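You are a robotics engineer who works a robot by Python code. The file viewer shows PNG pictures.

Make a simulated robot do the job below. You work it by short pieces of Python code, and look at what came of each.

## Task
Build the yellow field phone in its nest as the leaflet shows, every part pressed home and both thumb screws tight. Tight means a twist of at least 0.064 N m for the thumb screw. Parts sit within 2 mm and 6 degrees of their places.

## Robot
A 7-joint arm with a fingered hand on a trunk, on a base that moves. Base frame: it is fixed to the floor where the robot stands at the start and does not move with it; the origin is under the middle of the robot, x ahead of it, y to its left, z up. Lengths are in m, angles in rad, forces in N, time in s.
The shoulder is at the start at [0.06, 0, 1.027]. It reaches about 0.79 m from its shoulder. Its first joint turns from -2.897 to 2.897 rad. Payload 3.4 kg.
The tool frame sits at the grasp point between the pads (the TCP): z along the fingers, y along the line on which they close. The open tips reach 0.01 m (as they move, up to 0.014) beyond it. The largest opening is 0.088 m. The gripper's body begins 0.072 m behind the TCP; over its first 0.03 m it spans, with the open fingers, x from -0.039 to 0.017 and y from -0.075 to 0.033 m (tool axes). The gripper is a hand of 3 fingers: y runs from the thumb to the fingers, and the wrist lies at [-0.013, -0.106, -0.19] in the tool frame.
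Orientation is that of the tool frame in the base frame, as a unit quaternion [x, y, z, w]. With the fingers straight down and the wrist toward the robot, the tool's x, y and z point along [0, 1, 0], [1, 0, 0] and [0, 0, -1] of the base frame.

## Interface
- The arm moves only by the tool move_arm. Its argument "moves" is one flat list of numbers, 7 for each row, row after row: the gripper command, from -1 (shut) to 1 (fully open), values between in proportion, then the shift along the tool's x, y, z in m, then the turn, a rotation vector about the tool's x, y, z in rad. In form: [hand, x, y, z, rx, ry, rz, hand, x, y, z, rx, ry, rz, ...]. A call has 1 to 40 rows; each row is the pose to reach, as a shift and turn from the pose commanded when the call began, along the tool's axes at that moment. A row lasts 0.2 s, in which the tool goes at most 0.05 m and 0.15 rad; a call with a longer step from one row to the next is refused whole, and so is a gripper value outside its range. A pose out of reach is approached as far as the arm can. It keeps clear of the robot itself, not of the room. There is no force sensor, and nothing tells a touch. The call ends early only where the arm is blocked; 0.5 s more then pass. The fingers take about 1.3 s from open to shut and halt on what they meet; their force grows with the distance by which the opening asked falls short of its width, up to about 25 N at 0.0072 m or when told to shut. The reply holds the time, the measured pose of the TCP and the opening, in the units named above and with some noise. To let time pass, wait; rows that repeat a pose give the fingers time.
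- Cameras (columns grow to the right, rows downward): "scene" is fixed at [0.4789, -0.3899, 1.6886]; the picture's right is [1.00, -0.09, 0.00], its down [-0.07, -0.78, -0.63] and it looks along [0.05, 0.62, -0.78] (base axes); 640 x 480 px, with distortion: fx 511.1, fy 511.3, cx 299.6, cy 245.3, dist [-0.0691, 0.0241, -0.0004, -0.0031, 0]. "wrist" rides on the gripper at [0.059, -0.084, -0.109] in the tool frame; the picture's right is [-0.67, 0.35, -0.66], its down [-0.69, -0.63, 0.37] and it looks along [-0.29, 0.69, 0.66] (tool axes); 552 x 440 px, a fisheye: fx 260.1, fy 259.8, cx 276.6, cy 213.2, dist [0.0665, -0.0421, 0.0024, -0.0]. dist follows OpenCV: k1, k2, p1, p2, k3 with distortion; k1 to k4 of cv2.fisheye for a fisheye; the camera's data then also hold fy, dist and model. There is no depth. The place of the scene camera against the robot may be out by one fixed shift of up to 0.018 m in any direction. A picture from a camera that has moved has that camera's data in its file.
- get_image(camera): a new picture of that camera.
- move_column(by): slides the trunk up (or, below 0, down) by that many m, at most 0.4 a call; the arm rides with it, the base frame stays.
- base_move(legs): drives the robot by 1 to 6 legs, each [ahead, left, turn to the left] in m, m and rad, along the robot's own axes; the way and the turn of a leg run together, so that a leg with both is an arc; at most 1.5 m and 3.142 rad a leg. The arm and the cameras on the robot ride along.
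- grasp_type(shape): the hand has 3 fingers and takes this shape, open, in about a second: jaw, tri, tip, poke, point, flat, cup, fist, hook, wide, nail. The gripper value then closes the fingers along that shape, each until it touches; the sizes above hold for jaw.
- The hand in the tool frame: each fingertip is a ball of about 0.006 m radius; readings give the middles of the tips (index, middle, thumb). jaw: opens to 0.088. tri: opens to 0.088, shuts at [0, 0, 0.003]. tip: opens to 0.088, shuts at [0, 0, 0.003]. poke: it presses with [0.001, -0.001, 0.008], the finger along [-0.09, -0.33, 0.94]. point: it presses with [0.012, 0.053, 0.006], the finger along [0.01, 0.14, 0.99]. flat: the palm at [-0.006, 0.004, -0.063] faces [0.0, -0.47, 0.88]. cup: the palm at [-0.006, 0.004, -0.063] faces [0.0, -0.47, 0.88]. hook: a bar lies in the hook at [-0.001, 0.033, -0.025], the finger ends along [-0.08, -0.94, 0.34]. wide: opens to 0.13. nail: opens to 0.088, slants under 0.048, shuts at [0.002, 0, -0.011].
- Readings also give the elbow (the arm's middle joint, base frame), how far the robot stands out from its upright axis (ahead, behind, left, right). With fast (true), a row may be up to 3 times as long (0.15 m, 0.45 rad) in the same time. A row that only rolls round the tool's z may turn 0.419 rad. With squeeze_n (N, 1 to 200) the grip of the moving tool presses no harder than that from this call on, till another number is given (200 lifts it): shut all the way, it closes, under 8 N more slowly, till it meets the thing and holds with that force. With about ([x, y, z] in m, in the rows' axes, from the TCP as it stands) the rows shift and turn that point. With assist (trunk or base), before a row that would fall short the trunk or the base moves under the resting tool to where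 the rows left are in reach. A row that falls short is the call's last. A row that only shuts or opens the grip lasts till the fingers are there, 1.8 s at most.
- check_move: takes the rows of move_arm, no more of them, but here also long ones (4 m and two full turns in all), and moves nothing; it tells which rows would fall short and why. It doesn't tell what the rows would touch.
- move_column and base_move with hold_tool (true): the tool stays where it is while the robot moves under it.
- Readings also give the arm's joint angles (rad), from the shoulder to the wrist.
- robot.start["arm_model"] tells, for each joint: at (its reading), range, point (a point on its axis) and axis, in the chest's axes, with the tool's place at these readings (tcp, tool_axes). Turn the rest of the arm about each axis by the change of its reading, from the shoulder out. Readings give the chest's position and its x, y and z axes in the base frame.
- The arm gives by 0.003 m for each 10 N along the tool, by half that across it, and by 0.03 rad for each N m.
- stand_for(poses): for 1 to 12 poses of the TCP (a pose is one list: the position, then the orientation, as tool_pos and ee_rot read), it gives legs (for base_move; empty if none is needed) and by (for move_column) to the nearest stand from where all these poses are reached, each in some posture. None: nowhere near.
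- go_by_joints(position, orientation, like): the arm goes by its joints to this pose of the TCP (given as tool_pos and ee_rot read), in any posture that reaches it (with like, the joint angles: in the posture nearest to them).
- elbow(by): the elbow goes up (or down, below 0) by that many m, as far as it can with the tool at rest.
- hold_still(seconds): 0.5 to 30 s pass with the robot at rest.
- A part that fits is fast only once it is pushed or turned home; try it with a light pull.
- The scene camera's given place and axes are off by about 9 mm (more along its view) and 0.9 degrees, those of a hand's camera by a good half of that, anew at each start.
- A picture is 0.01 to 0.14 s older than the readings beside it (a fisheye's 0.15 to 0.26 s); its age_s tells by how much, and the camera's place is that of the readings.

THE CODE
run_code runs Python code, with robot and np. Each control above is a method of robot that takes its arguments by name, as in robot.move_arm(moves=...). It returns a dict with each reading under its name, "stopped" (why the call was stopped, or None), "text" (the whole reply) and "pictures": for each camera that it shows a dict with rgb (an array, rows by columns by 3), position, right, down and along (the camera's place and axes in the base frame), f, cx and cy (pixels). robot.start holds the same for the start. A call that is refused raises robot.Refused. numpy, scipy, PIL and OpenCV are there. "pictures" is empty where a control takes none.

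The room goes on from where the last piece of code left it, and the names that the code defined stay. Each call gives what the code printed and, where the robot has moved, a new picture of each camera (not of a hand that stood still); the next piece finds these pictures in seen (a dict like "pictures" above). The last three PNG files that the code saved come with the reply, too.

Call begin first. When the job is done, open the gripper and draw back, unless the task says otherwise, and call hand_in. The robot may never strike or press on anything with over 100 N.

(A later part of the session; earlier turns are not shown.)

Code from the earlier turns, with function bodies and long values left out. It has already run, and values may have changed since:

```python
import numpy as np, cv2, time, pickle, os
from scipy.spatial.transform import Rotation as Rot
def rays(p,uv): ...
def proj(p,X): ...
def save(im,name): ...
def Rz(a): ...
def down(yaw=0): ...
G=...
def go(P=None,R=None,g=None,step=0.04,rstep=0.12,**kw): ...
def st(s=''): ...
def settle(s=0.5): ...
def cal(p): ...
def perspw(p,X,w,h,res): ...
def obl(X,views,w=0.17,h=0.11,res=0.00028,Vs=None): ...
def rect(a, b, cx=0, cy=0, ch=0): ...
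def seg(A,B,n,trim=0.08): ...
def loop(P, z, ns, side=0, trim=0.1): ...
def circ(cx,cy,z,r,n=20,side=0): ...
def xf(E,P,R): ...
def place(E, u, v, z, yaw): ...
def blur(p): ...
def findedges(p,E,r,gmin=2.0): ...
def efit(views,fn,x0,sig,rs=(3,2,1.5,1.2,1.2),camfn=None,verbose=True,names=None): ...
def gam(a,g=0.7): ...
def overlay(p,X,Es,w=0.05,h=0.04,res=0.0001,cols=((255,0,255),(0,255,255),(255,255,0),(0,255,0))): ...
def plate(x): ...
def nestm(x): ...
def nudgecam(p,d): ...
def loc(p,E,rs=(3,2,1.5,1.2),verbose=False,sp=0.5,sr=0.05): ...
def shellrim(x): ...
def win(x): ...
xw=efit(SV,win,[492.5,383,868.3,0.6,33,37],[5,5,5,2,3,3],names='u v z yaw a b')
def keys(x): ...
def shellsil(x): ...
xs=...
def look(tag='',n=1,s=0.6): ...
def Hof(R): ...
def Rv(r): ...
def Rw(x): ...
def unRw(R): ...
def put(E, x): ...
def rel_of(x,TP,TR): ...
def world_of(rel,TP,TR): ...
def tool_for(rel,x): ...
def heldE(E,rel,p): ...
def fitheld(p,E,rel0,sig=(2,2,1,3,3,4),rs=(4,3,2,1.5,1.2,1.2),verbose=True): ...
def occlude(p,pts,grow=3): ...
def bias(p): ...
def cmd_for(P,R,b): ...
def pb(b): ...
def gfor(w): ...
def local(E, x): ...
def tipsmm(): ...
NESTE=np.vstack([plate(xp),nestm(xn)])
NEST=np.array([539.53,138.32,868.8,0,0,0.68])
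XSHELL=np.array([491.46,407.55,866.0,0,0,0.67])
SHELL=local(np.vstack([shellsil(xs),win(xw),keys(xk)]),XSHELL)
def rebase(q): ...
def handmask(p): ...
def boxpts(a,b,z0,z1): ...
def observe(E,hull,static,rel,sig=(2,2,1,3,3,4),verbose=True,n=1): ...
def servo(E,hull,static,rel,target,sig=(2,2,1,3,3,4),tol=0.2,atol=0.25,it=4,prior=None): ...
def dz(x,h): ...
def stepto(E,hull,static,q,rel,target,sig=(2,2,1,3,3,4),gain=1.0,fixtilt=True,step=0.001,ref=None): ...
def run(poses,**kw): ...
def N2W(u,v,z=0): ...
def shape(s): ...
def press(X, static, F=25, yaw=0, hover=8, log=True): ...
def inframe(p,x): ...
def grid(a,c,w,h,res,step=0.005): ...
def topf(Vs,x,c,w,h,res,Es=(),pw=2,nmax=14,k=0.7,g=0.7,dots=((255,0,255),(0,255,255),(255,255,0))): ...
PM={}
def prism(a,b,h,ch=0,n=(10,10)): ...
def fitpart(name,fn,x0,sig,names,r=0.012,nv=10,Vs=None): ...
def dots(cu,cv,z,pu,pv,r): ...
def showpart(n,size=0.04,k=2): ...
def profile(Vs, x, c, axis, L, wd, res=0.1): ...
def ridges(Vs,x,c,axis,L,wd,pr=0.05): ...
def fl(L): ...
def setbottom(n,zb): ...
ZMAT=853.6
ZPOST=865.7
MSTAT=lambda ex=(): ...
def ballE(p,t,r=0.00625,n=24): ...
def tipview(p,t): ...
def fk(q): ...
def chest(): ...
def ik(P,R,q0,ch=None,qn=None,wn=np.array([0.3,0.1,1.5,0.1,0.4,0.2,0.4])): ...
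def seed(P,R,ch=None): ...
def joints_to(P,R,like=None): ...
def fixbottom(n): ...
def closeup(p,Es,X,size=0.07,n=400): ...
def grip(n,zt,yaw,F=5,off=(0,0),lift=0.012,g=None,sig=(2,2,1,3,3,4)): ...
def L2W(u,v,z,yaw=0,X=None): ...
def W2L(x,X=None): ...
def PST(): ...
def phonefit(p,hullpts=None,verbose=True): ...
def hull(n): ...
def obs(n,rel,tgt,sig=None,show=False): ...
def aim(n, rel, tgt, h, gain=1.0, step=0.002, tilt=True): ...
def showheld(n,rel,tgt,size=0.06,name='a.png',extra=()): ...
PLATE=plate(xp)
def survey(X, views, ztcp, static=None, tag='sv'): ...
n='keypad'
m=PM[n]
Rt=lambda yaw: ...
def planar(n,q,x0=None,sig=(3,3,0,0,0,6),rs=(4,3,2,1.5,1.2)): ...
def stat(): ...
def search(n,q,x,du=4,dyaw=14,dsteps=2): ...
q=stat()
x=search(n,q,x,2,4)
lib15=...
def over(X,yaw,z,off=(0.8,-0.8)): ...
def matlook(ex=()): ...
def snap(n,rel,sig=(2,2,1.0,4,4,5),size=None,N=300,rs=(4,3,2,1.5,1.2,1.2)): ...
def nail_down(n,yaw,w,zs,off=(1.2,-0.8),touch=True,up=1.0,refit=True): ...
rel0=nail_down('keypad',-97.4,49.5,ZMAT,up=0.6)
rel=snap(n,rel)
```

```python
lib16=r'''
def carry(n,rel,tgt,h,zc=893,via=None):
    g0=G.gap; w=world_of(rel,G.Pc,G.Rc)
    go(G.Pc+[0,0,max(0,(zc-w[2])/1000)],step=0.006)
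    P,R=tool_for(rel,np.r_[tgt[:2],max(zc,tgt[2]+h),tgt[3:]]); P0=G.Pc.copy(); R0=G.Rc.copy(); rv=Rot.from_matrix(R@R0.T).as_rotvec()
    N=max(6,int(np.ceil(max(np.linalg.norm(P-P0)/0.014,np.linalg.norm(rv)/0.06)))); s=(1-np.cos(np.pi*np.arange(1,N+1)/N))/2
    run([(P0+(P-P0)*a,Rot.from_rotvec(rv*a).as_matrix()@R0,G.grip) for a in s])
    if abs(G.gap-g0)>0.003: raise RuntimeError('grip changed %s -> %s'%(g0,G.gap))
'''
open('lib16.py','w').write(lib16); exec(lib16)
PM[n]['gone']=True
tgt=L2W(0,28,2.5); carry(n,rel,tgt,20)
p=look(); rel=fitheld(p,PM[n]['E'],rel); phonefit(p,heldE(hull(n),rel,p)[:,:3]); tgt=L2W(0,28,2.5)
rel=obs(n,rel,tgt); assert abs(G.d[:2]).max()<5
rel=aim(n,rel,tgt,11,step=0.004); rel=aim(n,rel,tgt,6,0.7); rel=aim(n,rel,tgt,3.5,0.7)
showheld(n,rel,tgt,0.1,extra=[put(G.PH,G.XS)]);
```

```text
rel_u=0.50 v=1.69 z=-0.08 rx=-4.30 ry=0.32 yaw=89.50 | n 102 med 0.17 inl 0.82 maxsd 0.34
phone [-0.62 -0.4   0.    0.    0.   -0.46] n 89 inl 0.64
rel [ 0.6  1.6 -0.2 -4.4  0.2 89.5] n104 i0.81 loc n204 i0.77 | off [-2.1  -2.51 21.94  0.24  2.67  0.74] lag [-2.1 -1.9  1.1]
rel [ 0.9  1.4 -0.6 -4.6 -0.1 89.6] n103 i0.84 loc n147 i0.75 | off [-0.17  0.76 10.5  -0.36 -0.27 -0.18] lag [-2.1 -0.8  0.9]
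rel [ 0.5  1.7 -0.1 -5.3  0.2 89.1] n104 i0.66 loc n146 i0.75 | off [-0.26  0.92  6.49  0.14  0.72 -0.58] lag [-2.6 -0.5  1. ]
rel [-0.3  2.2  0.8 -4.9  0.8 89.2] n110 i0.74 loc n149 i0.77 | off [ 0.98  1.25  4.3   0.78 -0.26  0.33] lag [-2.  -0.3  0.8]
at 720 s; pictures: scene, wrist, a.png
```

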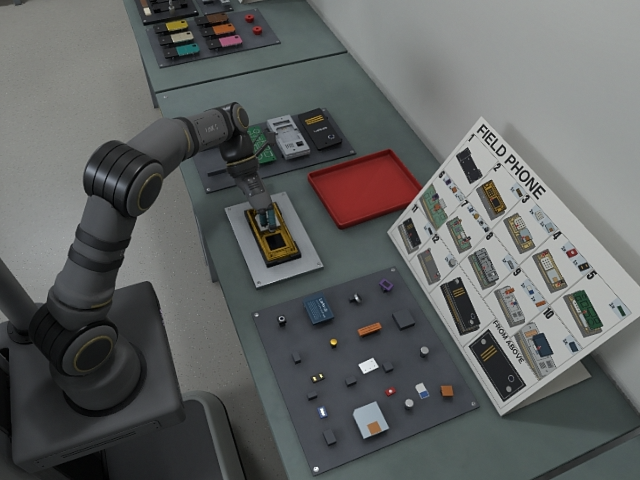

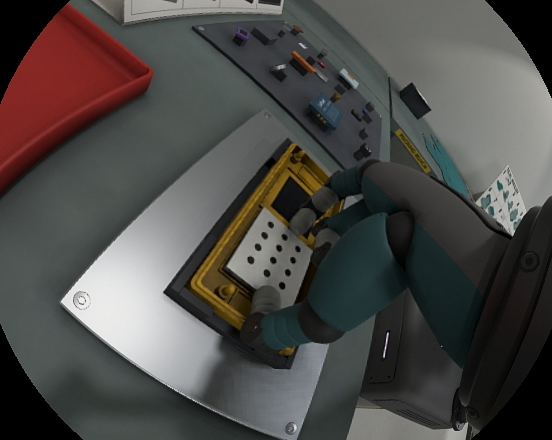

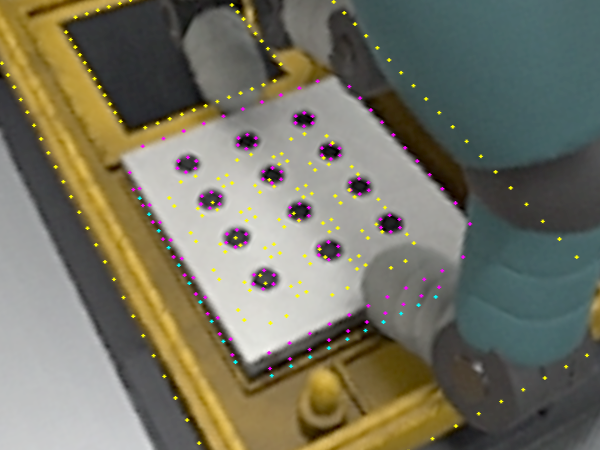

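```python
G.XS=NEST+[-0.31,-0.30,0,0,0,0.02]; tgt=L2W(0,28,2.5)
lib17=r'''
def obs(n,rel,tgt,sig=None,quiet=False):
    m=PM[n]; p=look('hold'); pr=np.array(rel,float)
    if m.get('anchor') is not None: pr[0],pr[2]=m['anchor']
    sg=np.array(m.get('sig',(0.25,2,0.3,2,2,3)) if sig is None else sig,float)
    x=fitheld(p,m['E'],rel,(2,2,0.5,2,2,3),rs=(3,2),verbose=False)
    pr[[1,3,4,5]]=x[[1,3,4,5]]
    rel=efit([p],lambda y:heldE(m['E'],y,p),pr,sg,rs=(2,1.5,1.2,1.2),verbose=False); f1=G.fit
    q=loc(occlude(p,heldE(hull(n),rel,p)[:,:3]),PST()); f2=G.fit; q['mask']=p['mask']
    w=world_of(rel,q['TP'],q['TR']); d=w-tgt; d[5]=(d[5]+180)%360-180; G.q_=q; G.d=d
    if not quiet: print('rel',rel.round(1),'n%d i%.2f'%(f1['n'],f1['inl']),'loc n%d i%.2f'%(f2['n'],f2['inl']),'| off',d.round(2),'lag',((q['TP']-G.Pc)*1000).round(1))
    return rel
def shift(n,rel,tgt,d,yaw=0,step=0.001,sig=None):
    w=world_of(rel,G.Pc,G.Rc)[:3]/1000; Rr=Rz(yaw)
    go(w+Rr@(G.Pc-w)+np.array(d)/1000,Rr@G.Rc,step=step,rstep=0.01); return obs(n,rel,tgt,sig)
'''
open('lib17.py','w').write(lib17); exec(lib17)
PM[n]['anchor']=(-0.3,0.6)
rel=obs(n,rel,tgt)
rel=shift(n,rel,tgt,[-0.7*G.d[0],-0.7*G.d[1],2.6-G.d[2]],-G.d[5])
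rel=shift(n,rel,tgt,[-0.6*G.d[0],-0.6*G.d[1],-0.3],-0.6*G.d[5])
showheld(n,rel,tgt,0.08);
```

```text
rel [-0.3  2.3  0.8 -4.8  0.9 89.2] n111 i0.76 loc n142 i0.83 | off [ 1.01  1.27  4.31  0.82 -0.33 -0.07] lag [-1.9 -0.3  0.8]
rel [-0.3  2.3  0.8 -4.7  0.9 89.3] n112 i0.73 loc n174 i0.76 | off [ 0.38 -0.25  3.08  0.83 -0.34  0.03] lag [-1.8 -0.9  1.2]
rel [-0.2  2.2  0.7 -4.8  0.8 89.4] n102 i0.82 loc n177 i0.80 | off [-0.17 -0.28  2.73  0.75 -0.25  0.09] lag [-2.  -1.   1.3]
at 723 s; pictures: scene, wrist, a.png
```

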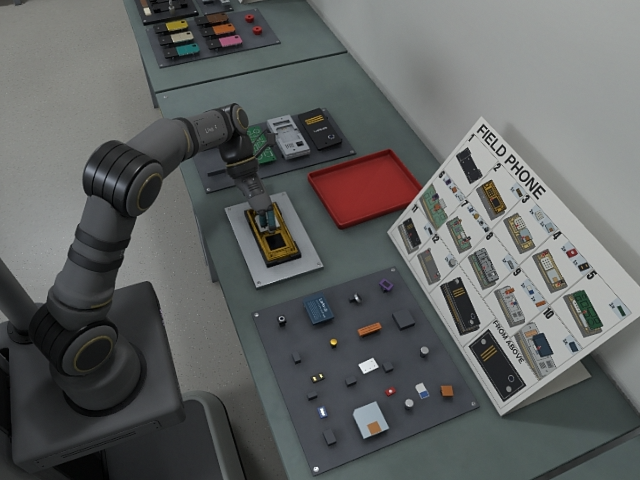

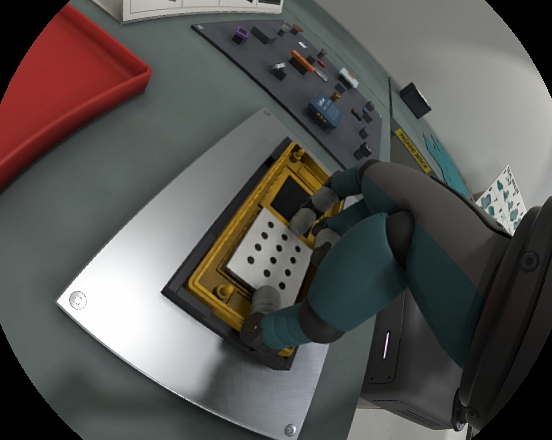

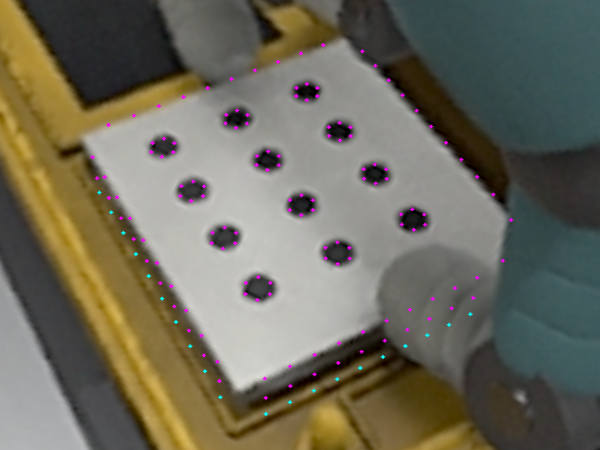

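```python
for k in range(3):
    rel=shift(n,rel,tgt,[0,0,-0.9])
showheld(n,rel,tgt,0.08);
```

```text
rel [-0.2  2.4  0.8 -4.6  1.  89. ] n108 i0.80 loc n180 i0.71 | off [-0.57 -0.34  2.15  1.06 -0.36 -0.27] lag [-2.6 -1.1  1.5]
rel [-0.2  2.3  0.8 -4.7  1.  89. ] n108 i0.76 loc n181 i0.72 | off [-0.61 -0.39  2.1   1.04 -0.31 -0.3 ] lag [-2.6 -1.1  2.4]
rel [-0.2  2.4  0.8 -4.6  1.  89. ] n110 i0.78 loc n183 i0.67 | off [-0.39 -0.55  1.82  1.38 -0.42 -0.2 ] lag [-2.5 -1.3  3. ]
at 726 s; pictures: scene, wrist, a.png
```

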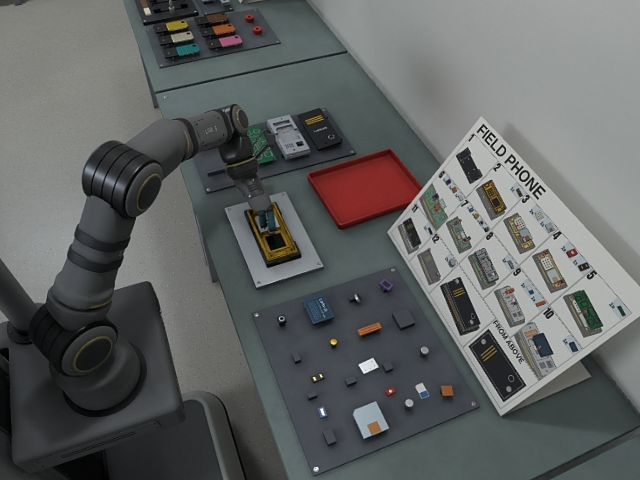

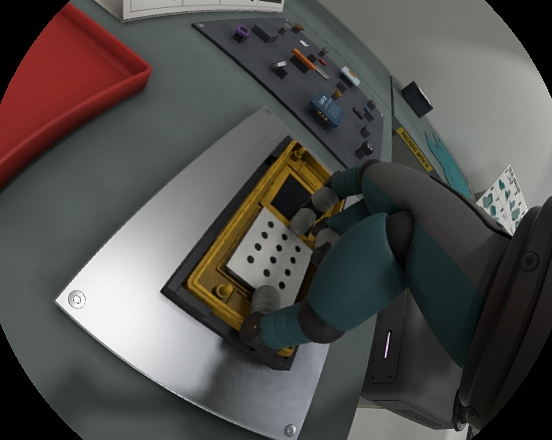

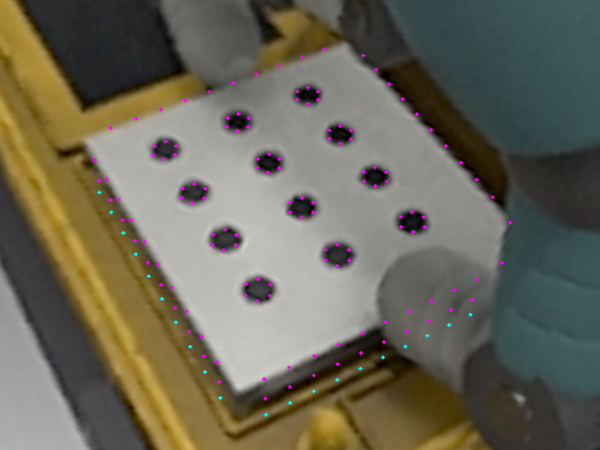

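```python
rel=shift(n,rel,tgt,[0.35,0.3,1.6])
go(g=gfor(0.047)); settle(0.5); go(G.Pc+[0,0,0.025],step=0.004)
rebase(loc(look(),NESTE))
PV=survey((540,150),[(-110,50,45),(-90,35,10),(-60,0,50),(-30,-35,20),(0,-60,10),(0,-25,-20),(40,-45,-35),(70,-40,-60)],905,NESTE,'ph')
G.XS=efit(PV,lambda x:put(SHELL[:len(shellsil(xs))//2],x),G.XS,[1,1,0,0,0,1],names='u v z rx ry yaw'); print(G.XS-NEST)
x=efit(PV,lambda x:put(PM['keypad']['E'],x),L2W(0,28,3),[2,2,2,3,3,3],names='u v z rx ry yaw'); print('keypad in shell',W2L(x).round(2))
save(topf(PV,G.XS,[0,0,4.4],150,70,0.125,pw=4),'a.png')
```

```text
rel [-0.7  2.   0.5 -5.3  0.1 89.9] n109 i0.79 loc n179 i0.79 | off [-0.4   0.09  2.02  0.2   0.32  0.55] lag [-2.5 -1.3  2. ]
u=539.13 v=138.66 z=868.80 rx=0.00 ry=0.00 yaw=0.66 | n 428 med 0.19 inl 0.77 maxsd 0.02
[-0.4019  0.3379  0.      0.      0.     -0.0239]
u=538.84 v=167.01 z=870.68 rx=0.27 ry=1.39 yaw=0.93 | n 1022 med 0.42 inl 0.48 maxsd 0.15
keypad in shell [ 0.04 28.35  1.88  0.27  1.39  0.27]
at 748 s; pictures: scene, wrist, a.png
```

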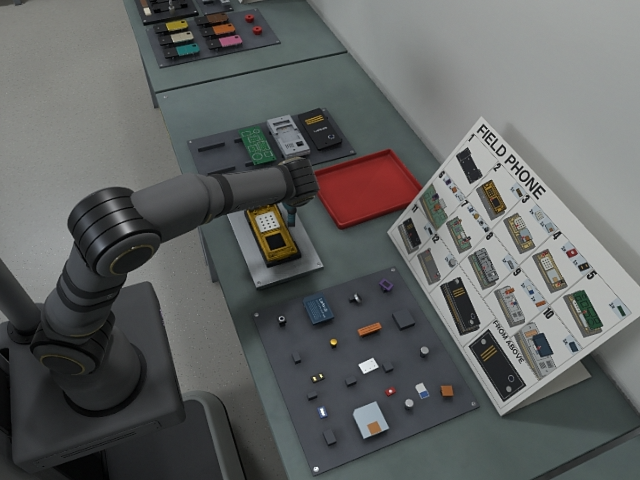

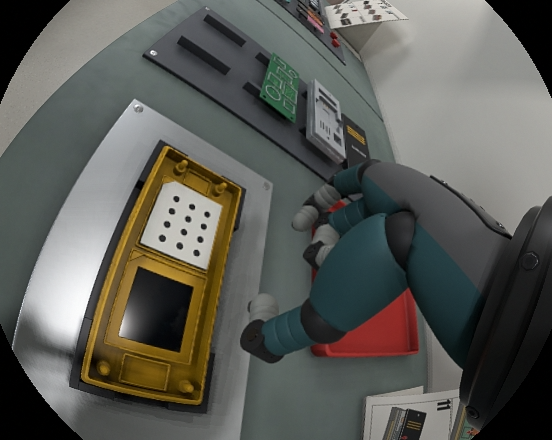

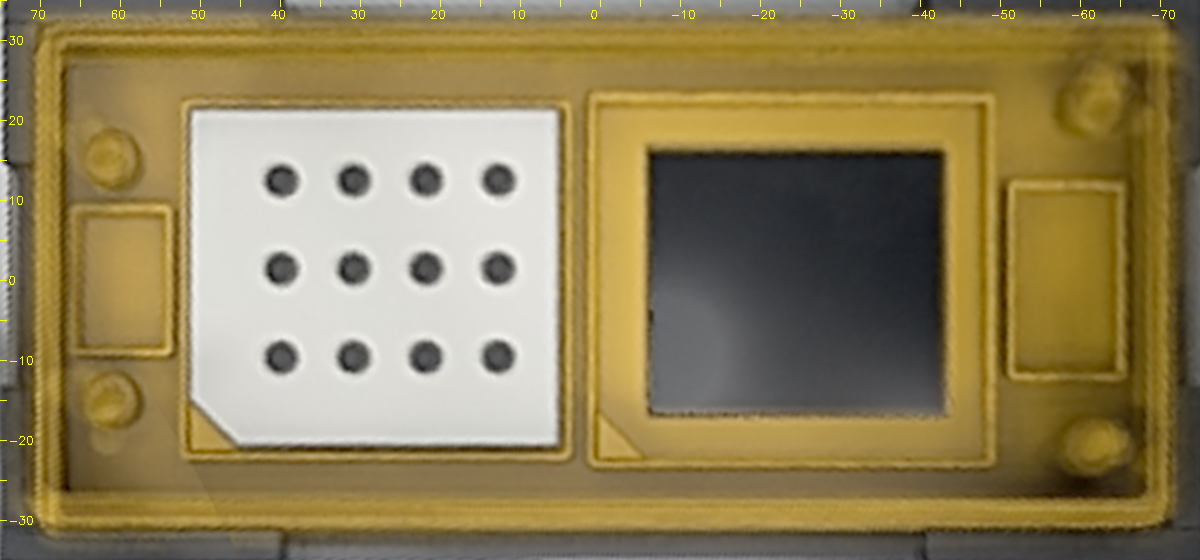

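```python
def tops(n): E=PM[n]['E']; return E[np.abs(E[:,6:9]).sum(1)==0]
def seat(n,Vs,x0,sig=(2,2,2,3,3,3),rs=(3,2,1.5,1.2,1.2)):
    x=efit(Vs,lambda x:put(tops(n),x),x0,sig,rs=rs,verbose=False); print(n,'in phone',W2L(x).round(2),'n%d i%.2f'%(G.fit['n'],G.fit['inl']),'sd',G.fit['sd'].round(2)); return x
x=seat('keypad',PV,L2W(0,28,2.3))
KD=dots(*PM['keypad']['d'][3:5],PM['keypad']['h'],*PM['keypad']['d'][5:8])
x=efit(PV,lambda x:put(KD,x),L2W(0,28,2.3),(2,2,2,3,3,3),verbose=False); print('dots only',W2L(x).round(2),G.fit['inl'])
xw2=efit(PV,lambda x:put(local(win(xw),XSHELL),x),G.XS,(2,2,2,0,0,1),verbose=False); print('window',W2L(xw2).round(2),G.fit['inl'])
# shell outline as seen in the nest: shoulder and lip
def lip(d): return np.vstack([loop(rect(d[0],d[1]),d[2],[30,14],-1,0.08),loop(rect(d[3],d[4]),d[5],[30,14],0,0.08)])
d=efit(PV,lambda d:put(lip(d),G.XS+[d[6],d[7],0,0,0,0]),[62,140.2,9.3,56.5,134.5,11.3,0,0],[2]*8,names='a b z ai bi zi du dv')
for i,p in enumerate(PV):
    y=efit([p],lambda x:put(KD,x),x,(2,2,0,0,0,1),verbose=False); print(i,W2L(y).round(2),round(G.fit['inl'],2))
```

```text
keypad in phone [ 0.15 28.38  1.69  0.3   0.63  0.19] n900 i0.51 sd [0.02 0.01 0.04 0.14 0.16 0.05]
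dots only [-0.01 28.32  1.86  0.33 -0.19  0.16] 0.4504347826086956
window [-0.    0.04  0.07  0.    0.    0.02] 0.8958333333333334
a=62.26 b=140.21 z=8.89 ai=56.00 bi=134.04 zi=11.58 du=0.01 dv=0.02 | n 1072 med 0.15 inl 0.86 maxsd 0.07
0 [ 0.2  28.15  1.86  0.33 -0.19  0.05] 0.51
1 [ 0.02 28.43  1.86  0.33 -0.19  0.86] 0.35
2 [-0.02 28.45  1.86  0.33 -0.19  0.3 ] 0.46
3 [-0.17 28.27  1.86  0.33 -0.19  0.18] 0.44
4 [-0.05 28.38  1.86  0.33 -0.19  0.11] 0.54
5 [-0.27 28.16  1.86  0.33 -0.19 -0.17] 0.42
6 [-0.12 28.38  1.86  0.33 -0.19  0.1 ] 0.71
7 [-0.05 28.34  1.86  0.33 -0.19  0.07] 0.88
at 748 s; pictures: none, as the robot has not moved
```

```python
LIP=lip([62.26,140.21,8.89,56.0,134.04,11.58]); WINE=local(win(xw),XSHELL)
kd=PM['keypad']['d']; 
dd=efit(PV,lambda d:put(dots(kd[3],kd[4],d[0],kd[5],kd[6],d[1]),x),[4.08,2.1],[1,1],names='z r')
KEYE=np.vstack([dots(kd[3],kd[4],dd[0],kd[5],kd[6],dd[1])])
def addE(E,xl): E=put(E,xl); E[:,:3]*=1000; return E
G.PH=np.vstack([LIP,WINE,addE(KEYE,W2L(x))])
go([0.54,0.16,0.92],down(0)); shape('poke')
press(L2W(0,28,6.3)[:3],PST(),F=22,hover=12)
go(G.Pc+[0,0,0.025],step=0.012); shape('nail'); go(g=gfor(0.049))
XK=L2W(0,28.3,2.3)
go(*over(XK,-89.3,905)); go(*over(XK,-89.3,880),step=0.008); p=look(); q=loc(p,PST()); rebase(q)
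go(*over(XK,-89.3,871.3),step=0.002); p=look(); q=loc(p,PST()); print((q['TP']*1000).round(1))
go(g=-1,squeeze_n=3)
def pulltest(E,hl,steps=(0,1,1,0.7)):
    for d in steps:
        go(G.Pc+[0,0,d/1000],step=0.001); p=look(); q=loc(p,PLATE,sp=0.3)
        a=efit([q],lambda z:put(LIP,dz(G.XS,z[0])),[0],[2],verbose=False); b=efit([q],lambda z:put(E,dz(hl,z[0])),[0],[2],verbose=False)
        print('tool z',round(q['TP'][2]*1000,2),'shell up',a.round(2),'part up',b.round(2),G.gap)
pulltest(KEYE,x)
go(G.Pc-[0,0,0.0027],step=0.001); go(g=gfor(0.048)); go(G.Pc+[0,0,0.03],step=0.006)
```

```text
z=4.02 r=1.93 | n 576 med 0.19 inl 0.84 maxsd 0.04
press [[0.1, 0.0, -0.5], [0.6, -0.2, -0.7], [1.2, -0.3, -1.1]] F~18 N
[538.3 166.3 873.1]
tool z 871.68 shell up [0.25] part up [0.68] 0.0
tool z 872.21 shell up [0.29] part up [0.66] 0.0
tool z 873.66 shell up [0.18] part up [0.69] 0.0
tool z 873.64 shell up [0.24] part up [0.67] 0.0
at 782 s; pictures: scene, wrist
```

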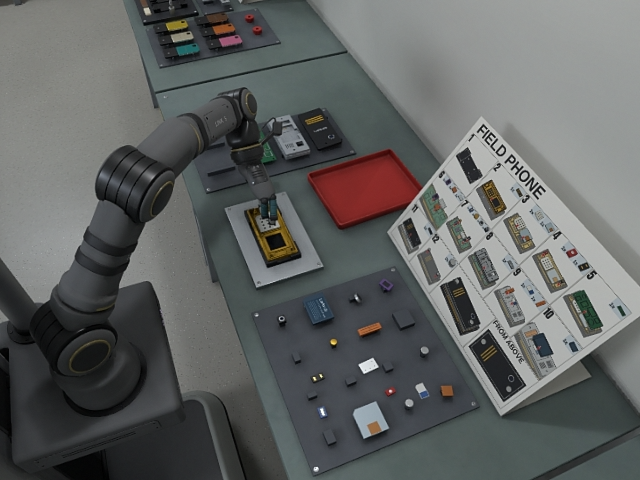

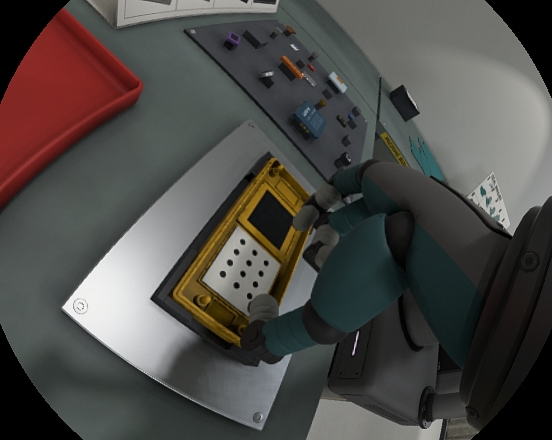

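```python
n='display'; m=PM[n]; X=m['x']
go([0.55,0.05,0.92]); go([0.564,-0.2826,0.91],down(-89.3)); st()
rel0=nail_down(n,-89.3,49,ZPOST,touch=False,up=2.0)
go(g=-1,squeeze_n=5); rel=snap(n,rel0,sig=(2,2,0.3,2,2,4)); m['anchor']=(rel[0],rel[2])
go(G.Pc+[0,0,0.005],step=0.003); rel=snap(n,rel); settle(4); rel=snap(n,rel)
save(np.hstack(G.T),'a.png')
```

```text
P [ 0.5651 -0.2831  0.91  ] err mm [ 1.1 -0.5 -0. ] deg [ 0.23 -0.03 -0.19] gap 0.0483 q [ 0.43  0.34  0.08  1.7  -0.77  0.99  1.61]
display=564.37 v=-282.75 z=865.70 rx=0.00 ry=0.00 yaw=0.62 | n 62 med 0.14 inl 0.84 maxsd 0.18
TCP [ 563.1 -283.7  865.7] rel0 [-0.9  1.3 -0.   0.1 -0.2 89.7] [[0.0, 31.2, -10.1], [0.1, -31.4, -10.5]]
793.6 0.0419 [[0.0, 26.7, -10.7], [1.1, -27.0, -11.1]] rel [-0.7  1.5  0.   0.5 -2.2 90.4] n47 i0.81
794.9 0.0419 [[0.0, 26.7, -10.7], [1.1, -27.0, -11.1]] rel [ 0.1  0.9 -0.5 -2.  -3.3 91.5] n48 i0.75
799.4 0.0419 [[0.0, 26.7, -10.7], [1.1, -27.0, -11.1]] rel [ 0.5  0.7 -1.  -2.2 -3.7 91.5] n46 i0.76
at 799 s; pictures: scene, wrist, a.png
```

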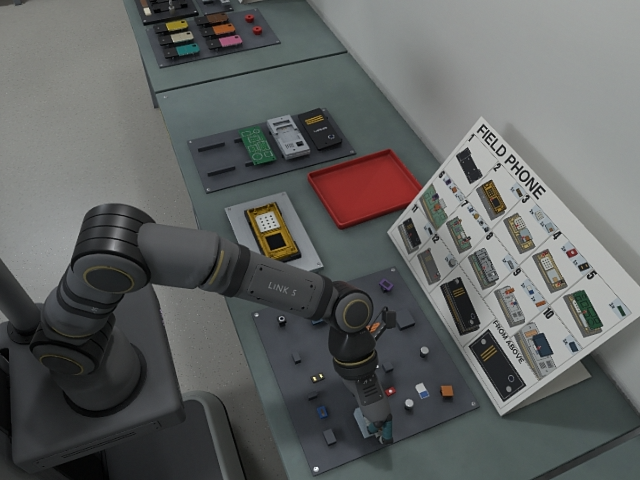

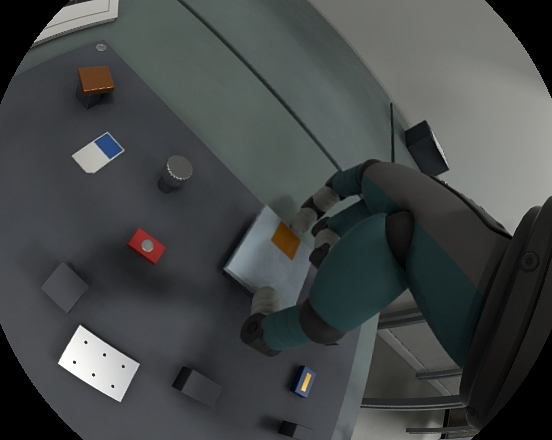

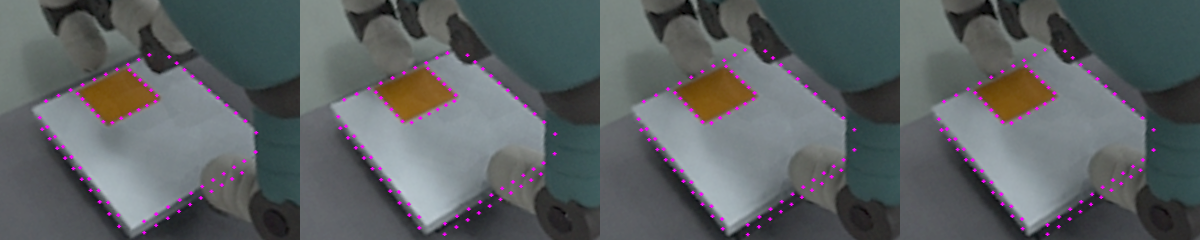

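```python
lib18=r'''
def xf(E,P,R): return np.c_[E[:,:3]@R.T+P,E[:,3:6]@R.T,E[:,6:9]@R.T,E[:,9:]]
def findedges(p,E,r,gmin=2.0,full=False):
    uv=proj(p,E[:,:3]); t=proj(p,E[:,:3]+E[:,3:6]*1e-4)-uv; t/=np.linalg.norm(t,axis=1)[:,None]+1e-12; n=np.c_[-t[:,1],t[:,0]]
    d=p['position']-E[:,:3]; d/=np.linalg.norm(d,axis=1)[:,None]
    f=(E[:,6:9]*d).sum(1); ok=(f>0.0)|(np.abs(E[:,6:9]).sum(1)==0)
    ok&=(uv[:,0]>4)&(uv[:,1]>4)&(uv[:,0]<p['rgb'].shape[1]-5)&(uv[:,1]<p['rgb'].shape[0]-5)
    if p.get('mask') is not None:
        ok&=p['mask'][np.clip(uv[:,1],0,p['mask'].shape[0]-1).astype(int),np.clip(uv[:,0],0,p['mask'].shape[1]-1).astype(int)]>0
    s=np.arange(-r-0.75,r+0.76,0.25); prof=0
    for a in (-1.2,-0.4,0.4,1.2):
        q=(uv[:,None]+n[:,None]*s[None,:,None]+t[:,None]*a).astype(np.float32)
        prof=prof+cv2.remap(blur(p),q[...,0],q[...,1],cv2.INTER_CUBIC)/4
    gv=prof[:,4:]-prof[:,:-4]; g=np.linalg.norm(gv,axis=2); s=s[2:-2]
    if E.shape[1]>9:
        c=E[:,9:12]; has=np.abs(c).sum(1)>0; cs=(gv*c[:,None]).sum(2)/(g+1e-6)
        g=np.where(has[:,None],g*np.clip(cs*2+0.4,0,1),g)
    pk=(g[:,1:-1]>=g[:,:-2])&(g[:,1:-1]>=g[:,2:])
    sc=np.where(pk,np.sqrt(g[:,1:-1])*np.exp(-0.5*(s[1:-1]/(0.8*r))**2),0); i=sc.argmax(1)+1; k=np.arange(len(i))
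    a,b,c=g[k,i-1],g[k,i],g[k,i+1]; off=s[i]+0.25*0.5*(a-c)/np.minimum(a-2*b+c,-1e-6)
    ok&=(sc.max(1)>0)&(b>gmin)
    if full: return ok,off,n,gv[k,i],uv
    return ok,uv+n*off[:,None],n,np.minimum(b/12,1)
def learn(p,E,x,r=1.3,gmin=5):
    W=put(E[:,:9],x); ok,off,n,gv,uv=findedges(p,W,r,gmin,True)
    L=np.linalg.norm(W[:,:3]-p['position'],axis=1)[:,None]
    W[:,:3]=p['position']+rays(p,uv+n*off[:,None])*L; W[:,6:9]=0
    return np.c_[local(W,x),gv/(np.linalg.norm(gv,axis=1)[:,None]+1e-9)][ok]
def track(p,E,rel,sig,span=(1.5,1.5,4),prior=None,N=1):
    # multi-start in u, v, yaw; then a fit with the prior
    bestx=None; rel=np.array(rel,float)
    for i in np.arange(-N,N+1)/N*span[0]:
        for j in np.arange(-N,N+1)/N*span[1]:
            for a in (np.arange(-N,N+1)/N*span[2]):
                try: y=efit([p],lambda y:heldE(E,y,p),rel+[i,j,0,0,0,a],[2,2,0,0,0,6],rs=(2.0,1.3),verbose=False)
                except Exception: continue
                s=G.fit['n']*G.fit['inl']-0.3*np.hypot(*(y-rel)[:2])
                if bestx is None or s>bestx[0]: bestx=(s,y)
    y=bestx[1].copy()
    if prior is not None: y[0],y[2]=prior
    return efit([p],lambda y:heldE(E,y,p),y,sig,rs=(2,1.5,1.2,1.2),verbose=False)
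def lastcal(k):
    p=G.shots[k]; p=cal(p); p['mask']=handmask(p); return p
'''
open('lib18.py','w').write(lib18); exec(lib18)
def dense(n):
    m=PM[n]; return m['E']
ref=loc(lastcal(-4),MSTAT((n,)))
d=m['d']; m['E']=np.vstack([loop(rect(d[0],d[1],ch=6),m['h'],[20,20,3,20,20],0,0.05),loop(rect(d[0],d[1],ch=6),0,[20,20,3,20,20],1,0.05),loop(rect(d[5],d[6],d[3],d[4]),m['h'],[10,10,10,0])])
m['L_']=learn(ref,m['E'],m['x']); print(len(m['L_']))
rel=rel0; T=[closeup(ref,[put(m['L_'],m['x'])],m['x'][:3]/1000,0.08,400)]
for k,sig in ((-3,(2,2,0.2,1,1,4)),(-2,(0.3,2,0.4,3,3,4)),(-1,(0.3,2,0.4,3,3,4))):
    p=lastcal(k); rel=track(p,m['L_'],rel,sig,prior=None if k==-3 else m['anchor']); print(rel.round(2),G.fit['n'],round(G.fit['inl'],2),G.fit['sd'].round(2))
    if k==-3: m['anchor']=(rel[0],rel[2])
    if k!=-2: T.append(closeup(p,[heldE(m['L_'],rel,p)],p['TP'],0.08,400))
save(np.hstack(T),'a.png')
```

```text
107
[ 0.46  1.5  -0.12  0.01  0.46 89.05] 100 0.97 [0.15 0.09 0.18 0.27 0.19 0.12]
[ 0.47  1.22 -0.22 -1.11  0.47 89.62] 99 0.94 [0.19 0.11 0.23 0.3  0.24 0.12]
[ 0.5   1.19 -0.24 -1.28  0.49 89.59] 99 0.93 [0.19 0.11 0.23 0.3  0.24 0.12]
at 799 s; pictures: a.png
```

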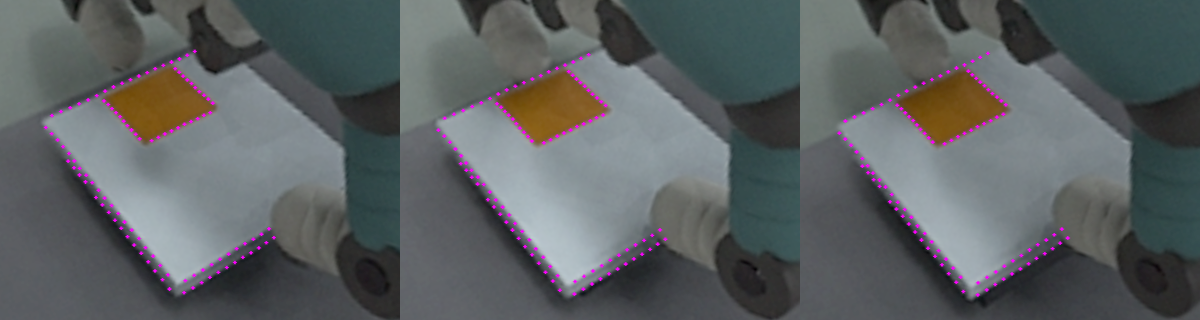

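```python
lib19=r'''
def handmask(p):
    T=p['tips']; sh=p.get('shape','jaw'); ms=[]
    def px(t): return proj(p,p['TP']+p['TR']@np.array(t))[0]
    for e in (0,1):
        m=np.zeros((440,552),np.uint8); cv2.circle(m,(276,216),270,255,-1)
        def cap(a,ra,b,rb):
            for s in np.linspace(0,1,14): c=np.array(a)*(1-s)+np.array(b)*s; cv2.circle(m,(int(round(c[0])),int(round(c[1]))),int(round(ra*(1-s)+rb*s)),0,-1)
        o=np.clip((-T[2][1]-0.015)/0.032,0,1); nl=sh=='nail' and T[2][2]<-0.006
        ij=px(T[0]+(np.array([0,0.012,-0.008]) if nl else np.array([0,0.005-0.004*o,-0.014])))
        cap(px(T[0]),10,ij,12); cap(ij,12,(325,207),17); cap((325,207),17,(372,178),20)
        cap(px(T[1]),10,(335,222),17)
        j=px(T[2]+(np.array([0,-0.015,-0.010]) if nl else np.array([0,-0.007+0.009*o,-0.013])))
        k=px(T[2]+(np.array([0,-0.017,-0.03]) if nl else np.array([0,-0.008+0.016*o,-0.037])))
        cap(px(T[2]),15,j,19+4*e); cap(j,19+4*e,k,16+16*e); cap(k,16+16*e,(360,255),36+20*e)
        cv2.fillPoly(m,[np.array([(330,215),(365,155),(400,158),(500,215),(552,170),(552,440),(455,440),(450,375),(398,295)],np.int32)],0); ms.append(m)
    a=cv2.GaussianBlur(p['rgb'].astype(np.float32),(0,0),0.8)+2; r,g,b=a[...,0],a[...,1],a[...,2]
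    teal=((g/r>1.3)&(b/g>0.85)&(b/g<1.25)).astype(np.uint8); teal=cv2.dilate(cv2.morphologyEx(teal,cv2.MORPH_OPEN,np.ones((3,3))),np.ones((7,7)))
    return np.where((ms[0]==0)|((ms[1]==0)&(teal>0)),0,255).astype(np.uint8)
def obs(n,rel,tgt,sig=None,quiet=False):
    m=PM[n]; p=look('hold'); pr=np.array(rel,float); E=m['L_']
    sg=np.array(m.get('sig',(0.25,2,0.3,2,2,3)) if sig is None else sig,float)
    pr[0],pr[2]=m['anchor']
    x=efit([p],lambda y:heldE(E,y,p),pr,sg,rs=(2,1.5,1.2,1.2),verbose=False)
    if G.fit['inl']<0.8 or G.fit['n']<0.7*m.get('n0',0): x=track(p,E,rel,sg,prior=m['anchor'])
    rel=x; f1=G.fit
    q=loc(occlude(p,heldE(hull(n),rel,p)[:,:3]),PST()); f2=G.fit; q['mask']=p['mask']
    w=world_of(rel,q['TP'],q['TR']); d=w-tgt; d[5]=(d[5]+180)%360-180; G.q_=q; G.d=d
    if not quiet: print('rel',rel.round(1),'n%d i%.2f'%(f1['n'],f1['inl']),'loc n%d i%.2f'%(f2['n'],f2['inl']),'| off',d.round(2),'lag',((q['TP']-G.Pc)*1000).round(1),G.gap)
    return rel
def showheld(n,rel,tgt,size=0.06,name='a.png',extra=()):
    q=G.q_; m=PM[n]; a=overlay(q,tgt[:3]/1000,[heldE(m['L_'],rel,q),put(m['E'][np.abs(m['E'][:,6:9]).sum(1)>0],tgt)]+list(extra),size,size*0.75,size/520); save(a,name); return a
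def refit_phone(n,rel):
    p=look('hold'); return phonefit(p,heldE(hull(n),rel,p)[:,:3])
'''
open('lib19.py','w').write(lib19); exec(lib19)
ref['mask']=handmask(ref); m['L_']=learn(ref,m['E'],m['x']); print(len(m['L_'])); m['gone']=True
tgt=L2W(0,-24,2.4); carry(n,rel,tgt,20)
refit_phone(n,rel); tgt=L2W(0,-24,2.4)
rel=obs(n,rel,tgt); assert abs(G.d[:2]).max()<5; rebase(G.q_)
rel=aim(n,rel,tgt,10,step=0.004); rel=aim(n,rel,tgt,5.5,0.7); rel=aim(n,rel,tgt,3.3,0.7)
showheld(n,rel,tgt,0.1,extra=[put(G.PH,G.XS)]);
```

```text
124
phone [-0.12  0.36  0.    0.    0.   -0.07] n 173 inl 0.95
rel [ 0.4  1.9 -0.2 -2.7  0.6 89.4] n96 i0.90 loc n242 i0.93 | off [-1.05  1.1  21.37  0.34  1.85 -0.12] lag [-1.5  1.  -0.5] 0.0419
rel [ 0.5  1.7 -0.2 -2.9  0.6 89.5] n107 i0.90 loc n231 i0.90 | off [-0.22  0.03 10.45 -0.06 -0.09  0.05] lag [-0.1  0.2  0.5] 0.0419
rel [ 0.6  1.7 -0.3 -3.1  0.6 89.6] n112 i0.92 loc n228 i0.84 | off [ 0.73 -0.46  5.69 -0.07  0.14  0.15] lag [ 0.7 -0.2  0.8] 0.0419
rel [ 0.6  1.5 -0.3 -3.1  0.6 90. ] n107 i0.94 loc n225 i0.84 | off [-0.32  0.26  3.22  0.04  0.17  0.52] lag [0.4 0.2 0.7] 0.0419
at 813 s; pictures: scene, wrist, a.png
```

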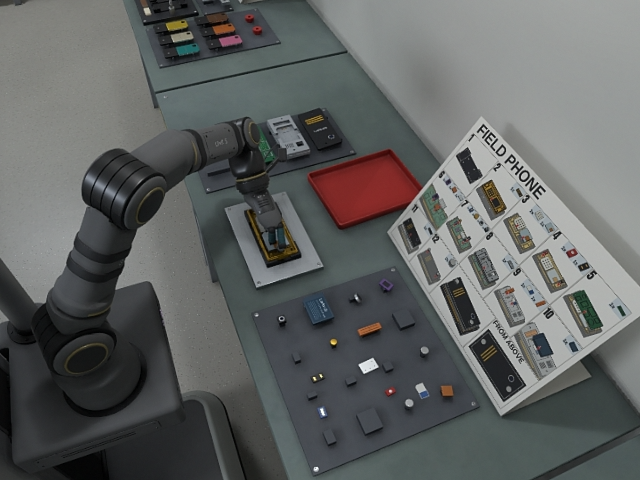

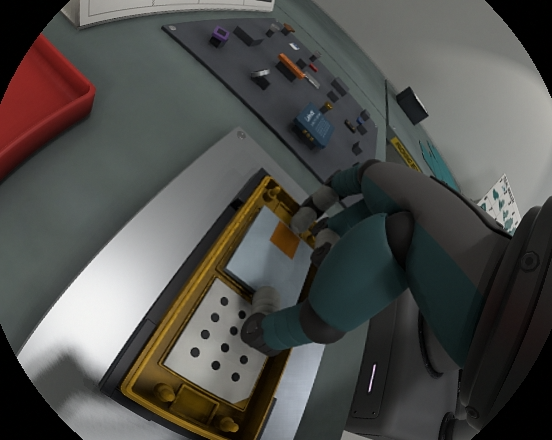

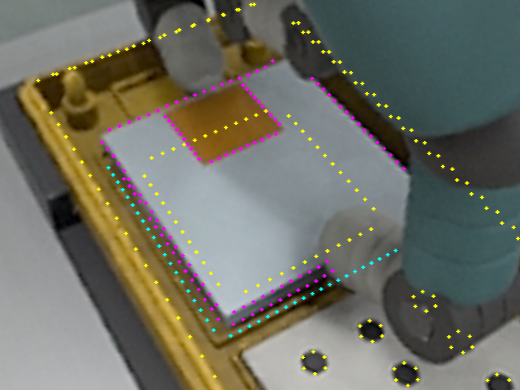

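```python
def trim(n,rel,tgt,h=None,tol=0.25,atol=0.4,it=5,gain=0.6):
    for k in range(it):
        d=G.d
        if np.abs(d[:2]).max()<tol and abs(d[5])<atol: break
        rel=shift(n,rel,tgt,[-gain*d[0],-gain*d[1],0 if h is None else 0.7*(h-d[2])],-0.8*d[5] if abs(d[5])>atol*0.6 else 0)
    return rel
def lower(n,rel,tgt,zmin=0,step=0.7,maxlag=0.9,it=14):
    l0=(G.q_['TP']-G.Pc)[2]*1000
    for k in range(it):
        d=G.d; rel=shift(n,rel,tgt,[-0.4*d[0],-0.4*d[1],-step])
        lag=(G.q_['TP']-G.Pc)[2]*1000-l0
        if lag>maxlag or G.d[2]<zmin: break
    return rel,lag
rel=trim(n,rel,tgt); rel,lag=lower(n,rel,tgt)
showheld(n,rel,tgt,0.08);
```

```text
rel [ 0.6  1.5 -0.3 -3.3  0.6 90.1] n106 i0.96 loc n227 i0.85 | off [-0.38 -0.24  3.36 -0.1   0.26  0.09] lag [ 0.2 -0.2  0.8] 0.0419
rel [ 0.5  1.5 -0.2 -3.3  0.6 90.1] n107 i0.93 loc n226 i0.83 | off [-0.31 -0.3   3.5  -0.12  0.28  0.1 ] lag [ 0.  -0.4  0.9] 0.0419
rel [ 0.6  1.4 -0.3 -3.3  0.6 90. ] n109 i0.94 loc n226 i0.84 | off [ 0.41  0.07  2.95 -0.08  0.27 -0.  ] lag [ 0.6 -0.2  0.5] 0.0419
rel [ 0.6  1.4 -0.3 -3.3  0.5 90.1] n107 i0.94 loc n228 i0.83 | off [-0.16  0.01  3.52 -0.16  0.27  0.07] lag [ 0.2 -0.2  1.1] 0.0419
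rel [ 0.6  1.4 -0.4 -3.3  0.7 90. ] n107 i0.94 loc n228 i0.79 | off [ 0.13 -0.07  2.11  0.02  0.31  0.01] lag [ 0.5 -0.2  0.4] 0.0419
rel [ 0.6  1.4 -0.3 -3.3  0.7 90. ] n106 i0.93 loc n227 i0.79 | off [ 0.13 -0.03  2.12  0.03  0.3   0.  ] lag [ 0.5 -0.2  1.1] 0.0419
rel [ 0.6  1.4 -0.3 -3.2  0.7 90. ] n95 i0.95 loc n222 i0.82 | off [-0.24  0.24  0.9  -0.03  0.27  0.04] lag [ 0.2 -0.1  0.6] 0.0419
rel [ 0.5  1.4 -0.4 -4.   0.8 90. ] n104 i0.80 loc n222 i0.82 | off [-0.59  0.17  0.34  0.05  1.12  0.02] lag [-0.2 -0.1  0.8] 0.0419
rel [ 0.5  1.4 -0.3 -3.1  0.7 90.1] n107 i0.75 loc n217 i0.83 | off [ 0.28  0.02 -0.13 -0.05  0.13  0.11] lag [ 0.4 -0.2  0.8] 0.0419
at 824 s; pictures: scene, wrist, a.png
```

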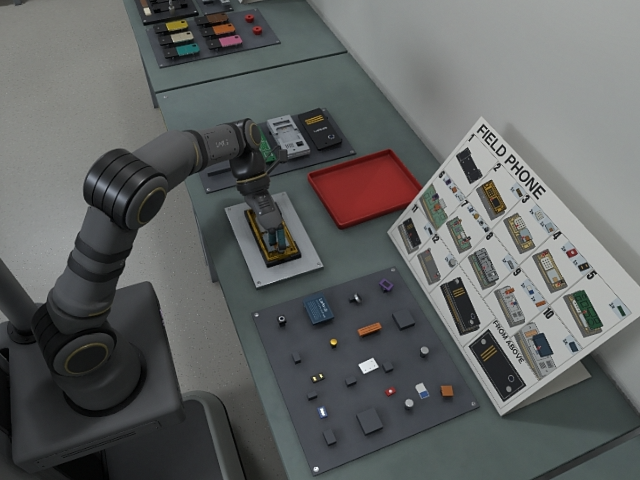

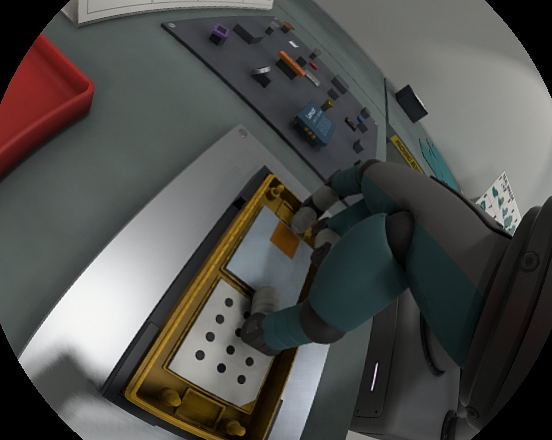

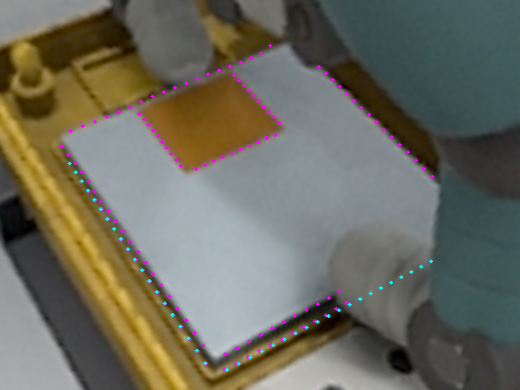

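```python
go(G.Pc+[0,0,0.0004],g=gfor(0.046)); settle(0.5); go(G.Pc+[0,0,0.004],step=0.002); go(G.Pc+[0,0,0.025],step=0.008)
rebase(loc(look(),NESTE))
def around(u,v,views=((-90,35,20),(-45,-10,45),(0,-55,10),(30,-25,-25)),z=905):
    X=L2W(u,v,0); PV=survey(X[:2],views,z,NESTE,'ph')
    G.XS=efit(PV,lambda x:put(G.PH,x),G.XS,[1,1,0,0,0,1],verbose=False); print('phone',(G.XS-NEST).round(2),round(G.fit['inl'],2))
    return [loc(p,PST()) for p in PV]
G.PH=np.vstack([LIP,addE(KEYE,[-0.01,28.32,1.86,0.33,-0.19,0.16])])
PV=around(0,-24); x=seat('display',PV,L2W(0,-24,2.4))
save(topf(PV,G.XS,[0,-24,4.4],100,70,0.125,pw=4),'a.png')
ok_=abs(W2L(x)[2]-2.4)<0.7 and np.abs(x[3:5]).max()<1.2
if ok_:
    shape('poke'); go(np.r_[x[:2]/1000,0.91],down(0)); press(L2W(0,-24,6.9)[:3],PST(),F=22,hover=12); go(G.Pc+[0,0,0.02],step=0.012)
    DISPE=addE(tops('display'),W2L(x)); G.PH=np.vstack([G.PH,DISPE])
```

```text
phone [-0.44  0.34  0.    0.    0.    0.03] 0.7
display in phone [  0.11 -23.61   1.23  -0.32   0.61  -0.25] n446 i0.64 sd [0.02 0.02 0.05 0.19 0.18 0.07]
at 837 s; pictures: scene, wrist, a.png
```

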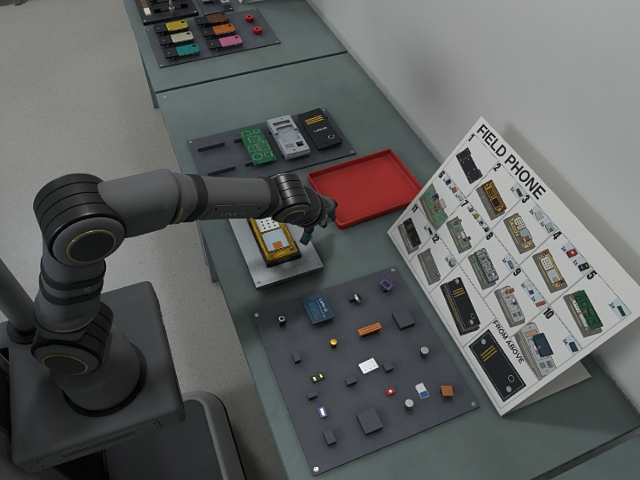

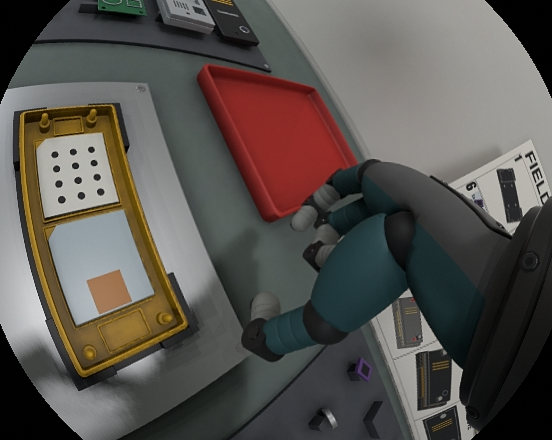

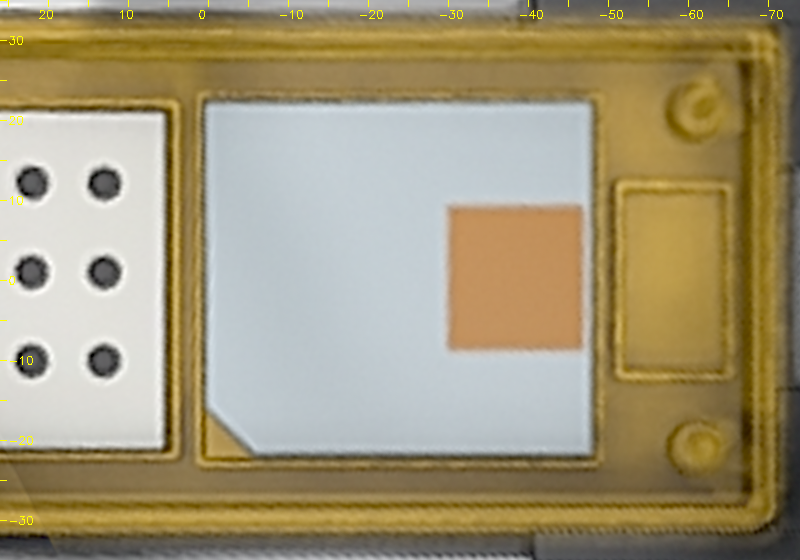

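```python
DISPE=addE(tops('display'),W2L(x)); G.PH=np.vstack([G.PH,DISPE])
shape('poke'); go(np.r_[x[:2]/1000,0.91],down(0)); press(L2W(0,-24,5.9)[:3],PST(),F=23,hover=12); go(G.Pc+[0,0,0.025],step=0.012)
shape('nail'); go(g=-0.5)
go([0.58,-0.1,0.91],down(-20))
SV2=survey((513,-183),[(-80,50,70),(-40,-20,60),(0,-70,30),(0,-20,10),(50,-60,-50),(-100,80,20)],885,MSTAT(('ear',)))
SV3=survey((619,-247),[(-100,70,30),(-60,10,70),(-20,-60,50),(0,-20,10),(30,-70,-20)],885,MSTAT(('ear',)))
def sidesV(Vs,X,size=0.03,n=240,Es=()):
    return np.hstack([overlay(p,np.array(X)/1000,Es,size,size,size/n) for p in Vs])
PM['ear']['x']=search('ear',SV2,PM['ear']['x'],1.5,4)
save(np.vstack([sidesV(SV2[:5],PM['ear']['x'][:3]+[0,0,3],Es=[put(PM['ear']['E'],PM['ear']['x'])]),sidesV(SV3,PM['mic']['x'][:3]+[0,0,3],Es=[put(PM['mic']['E'],PM['mic']['x'])])]),'a.png')
```

```text
press [[0.6, 0.7, 0.1], [1.0, 0.7, 0.1], [1.2, 0.6, -0.8]] F~20 N
ear=514.24 v=-181.35 z=853.60 rx=0.00 ry=0.00 yaw=4.44 | n 319 med 0.25 inl 0.69 maxsd 0.18
at 885 s; pictures: scene, wrist, a.png
```

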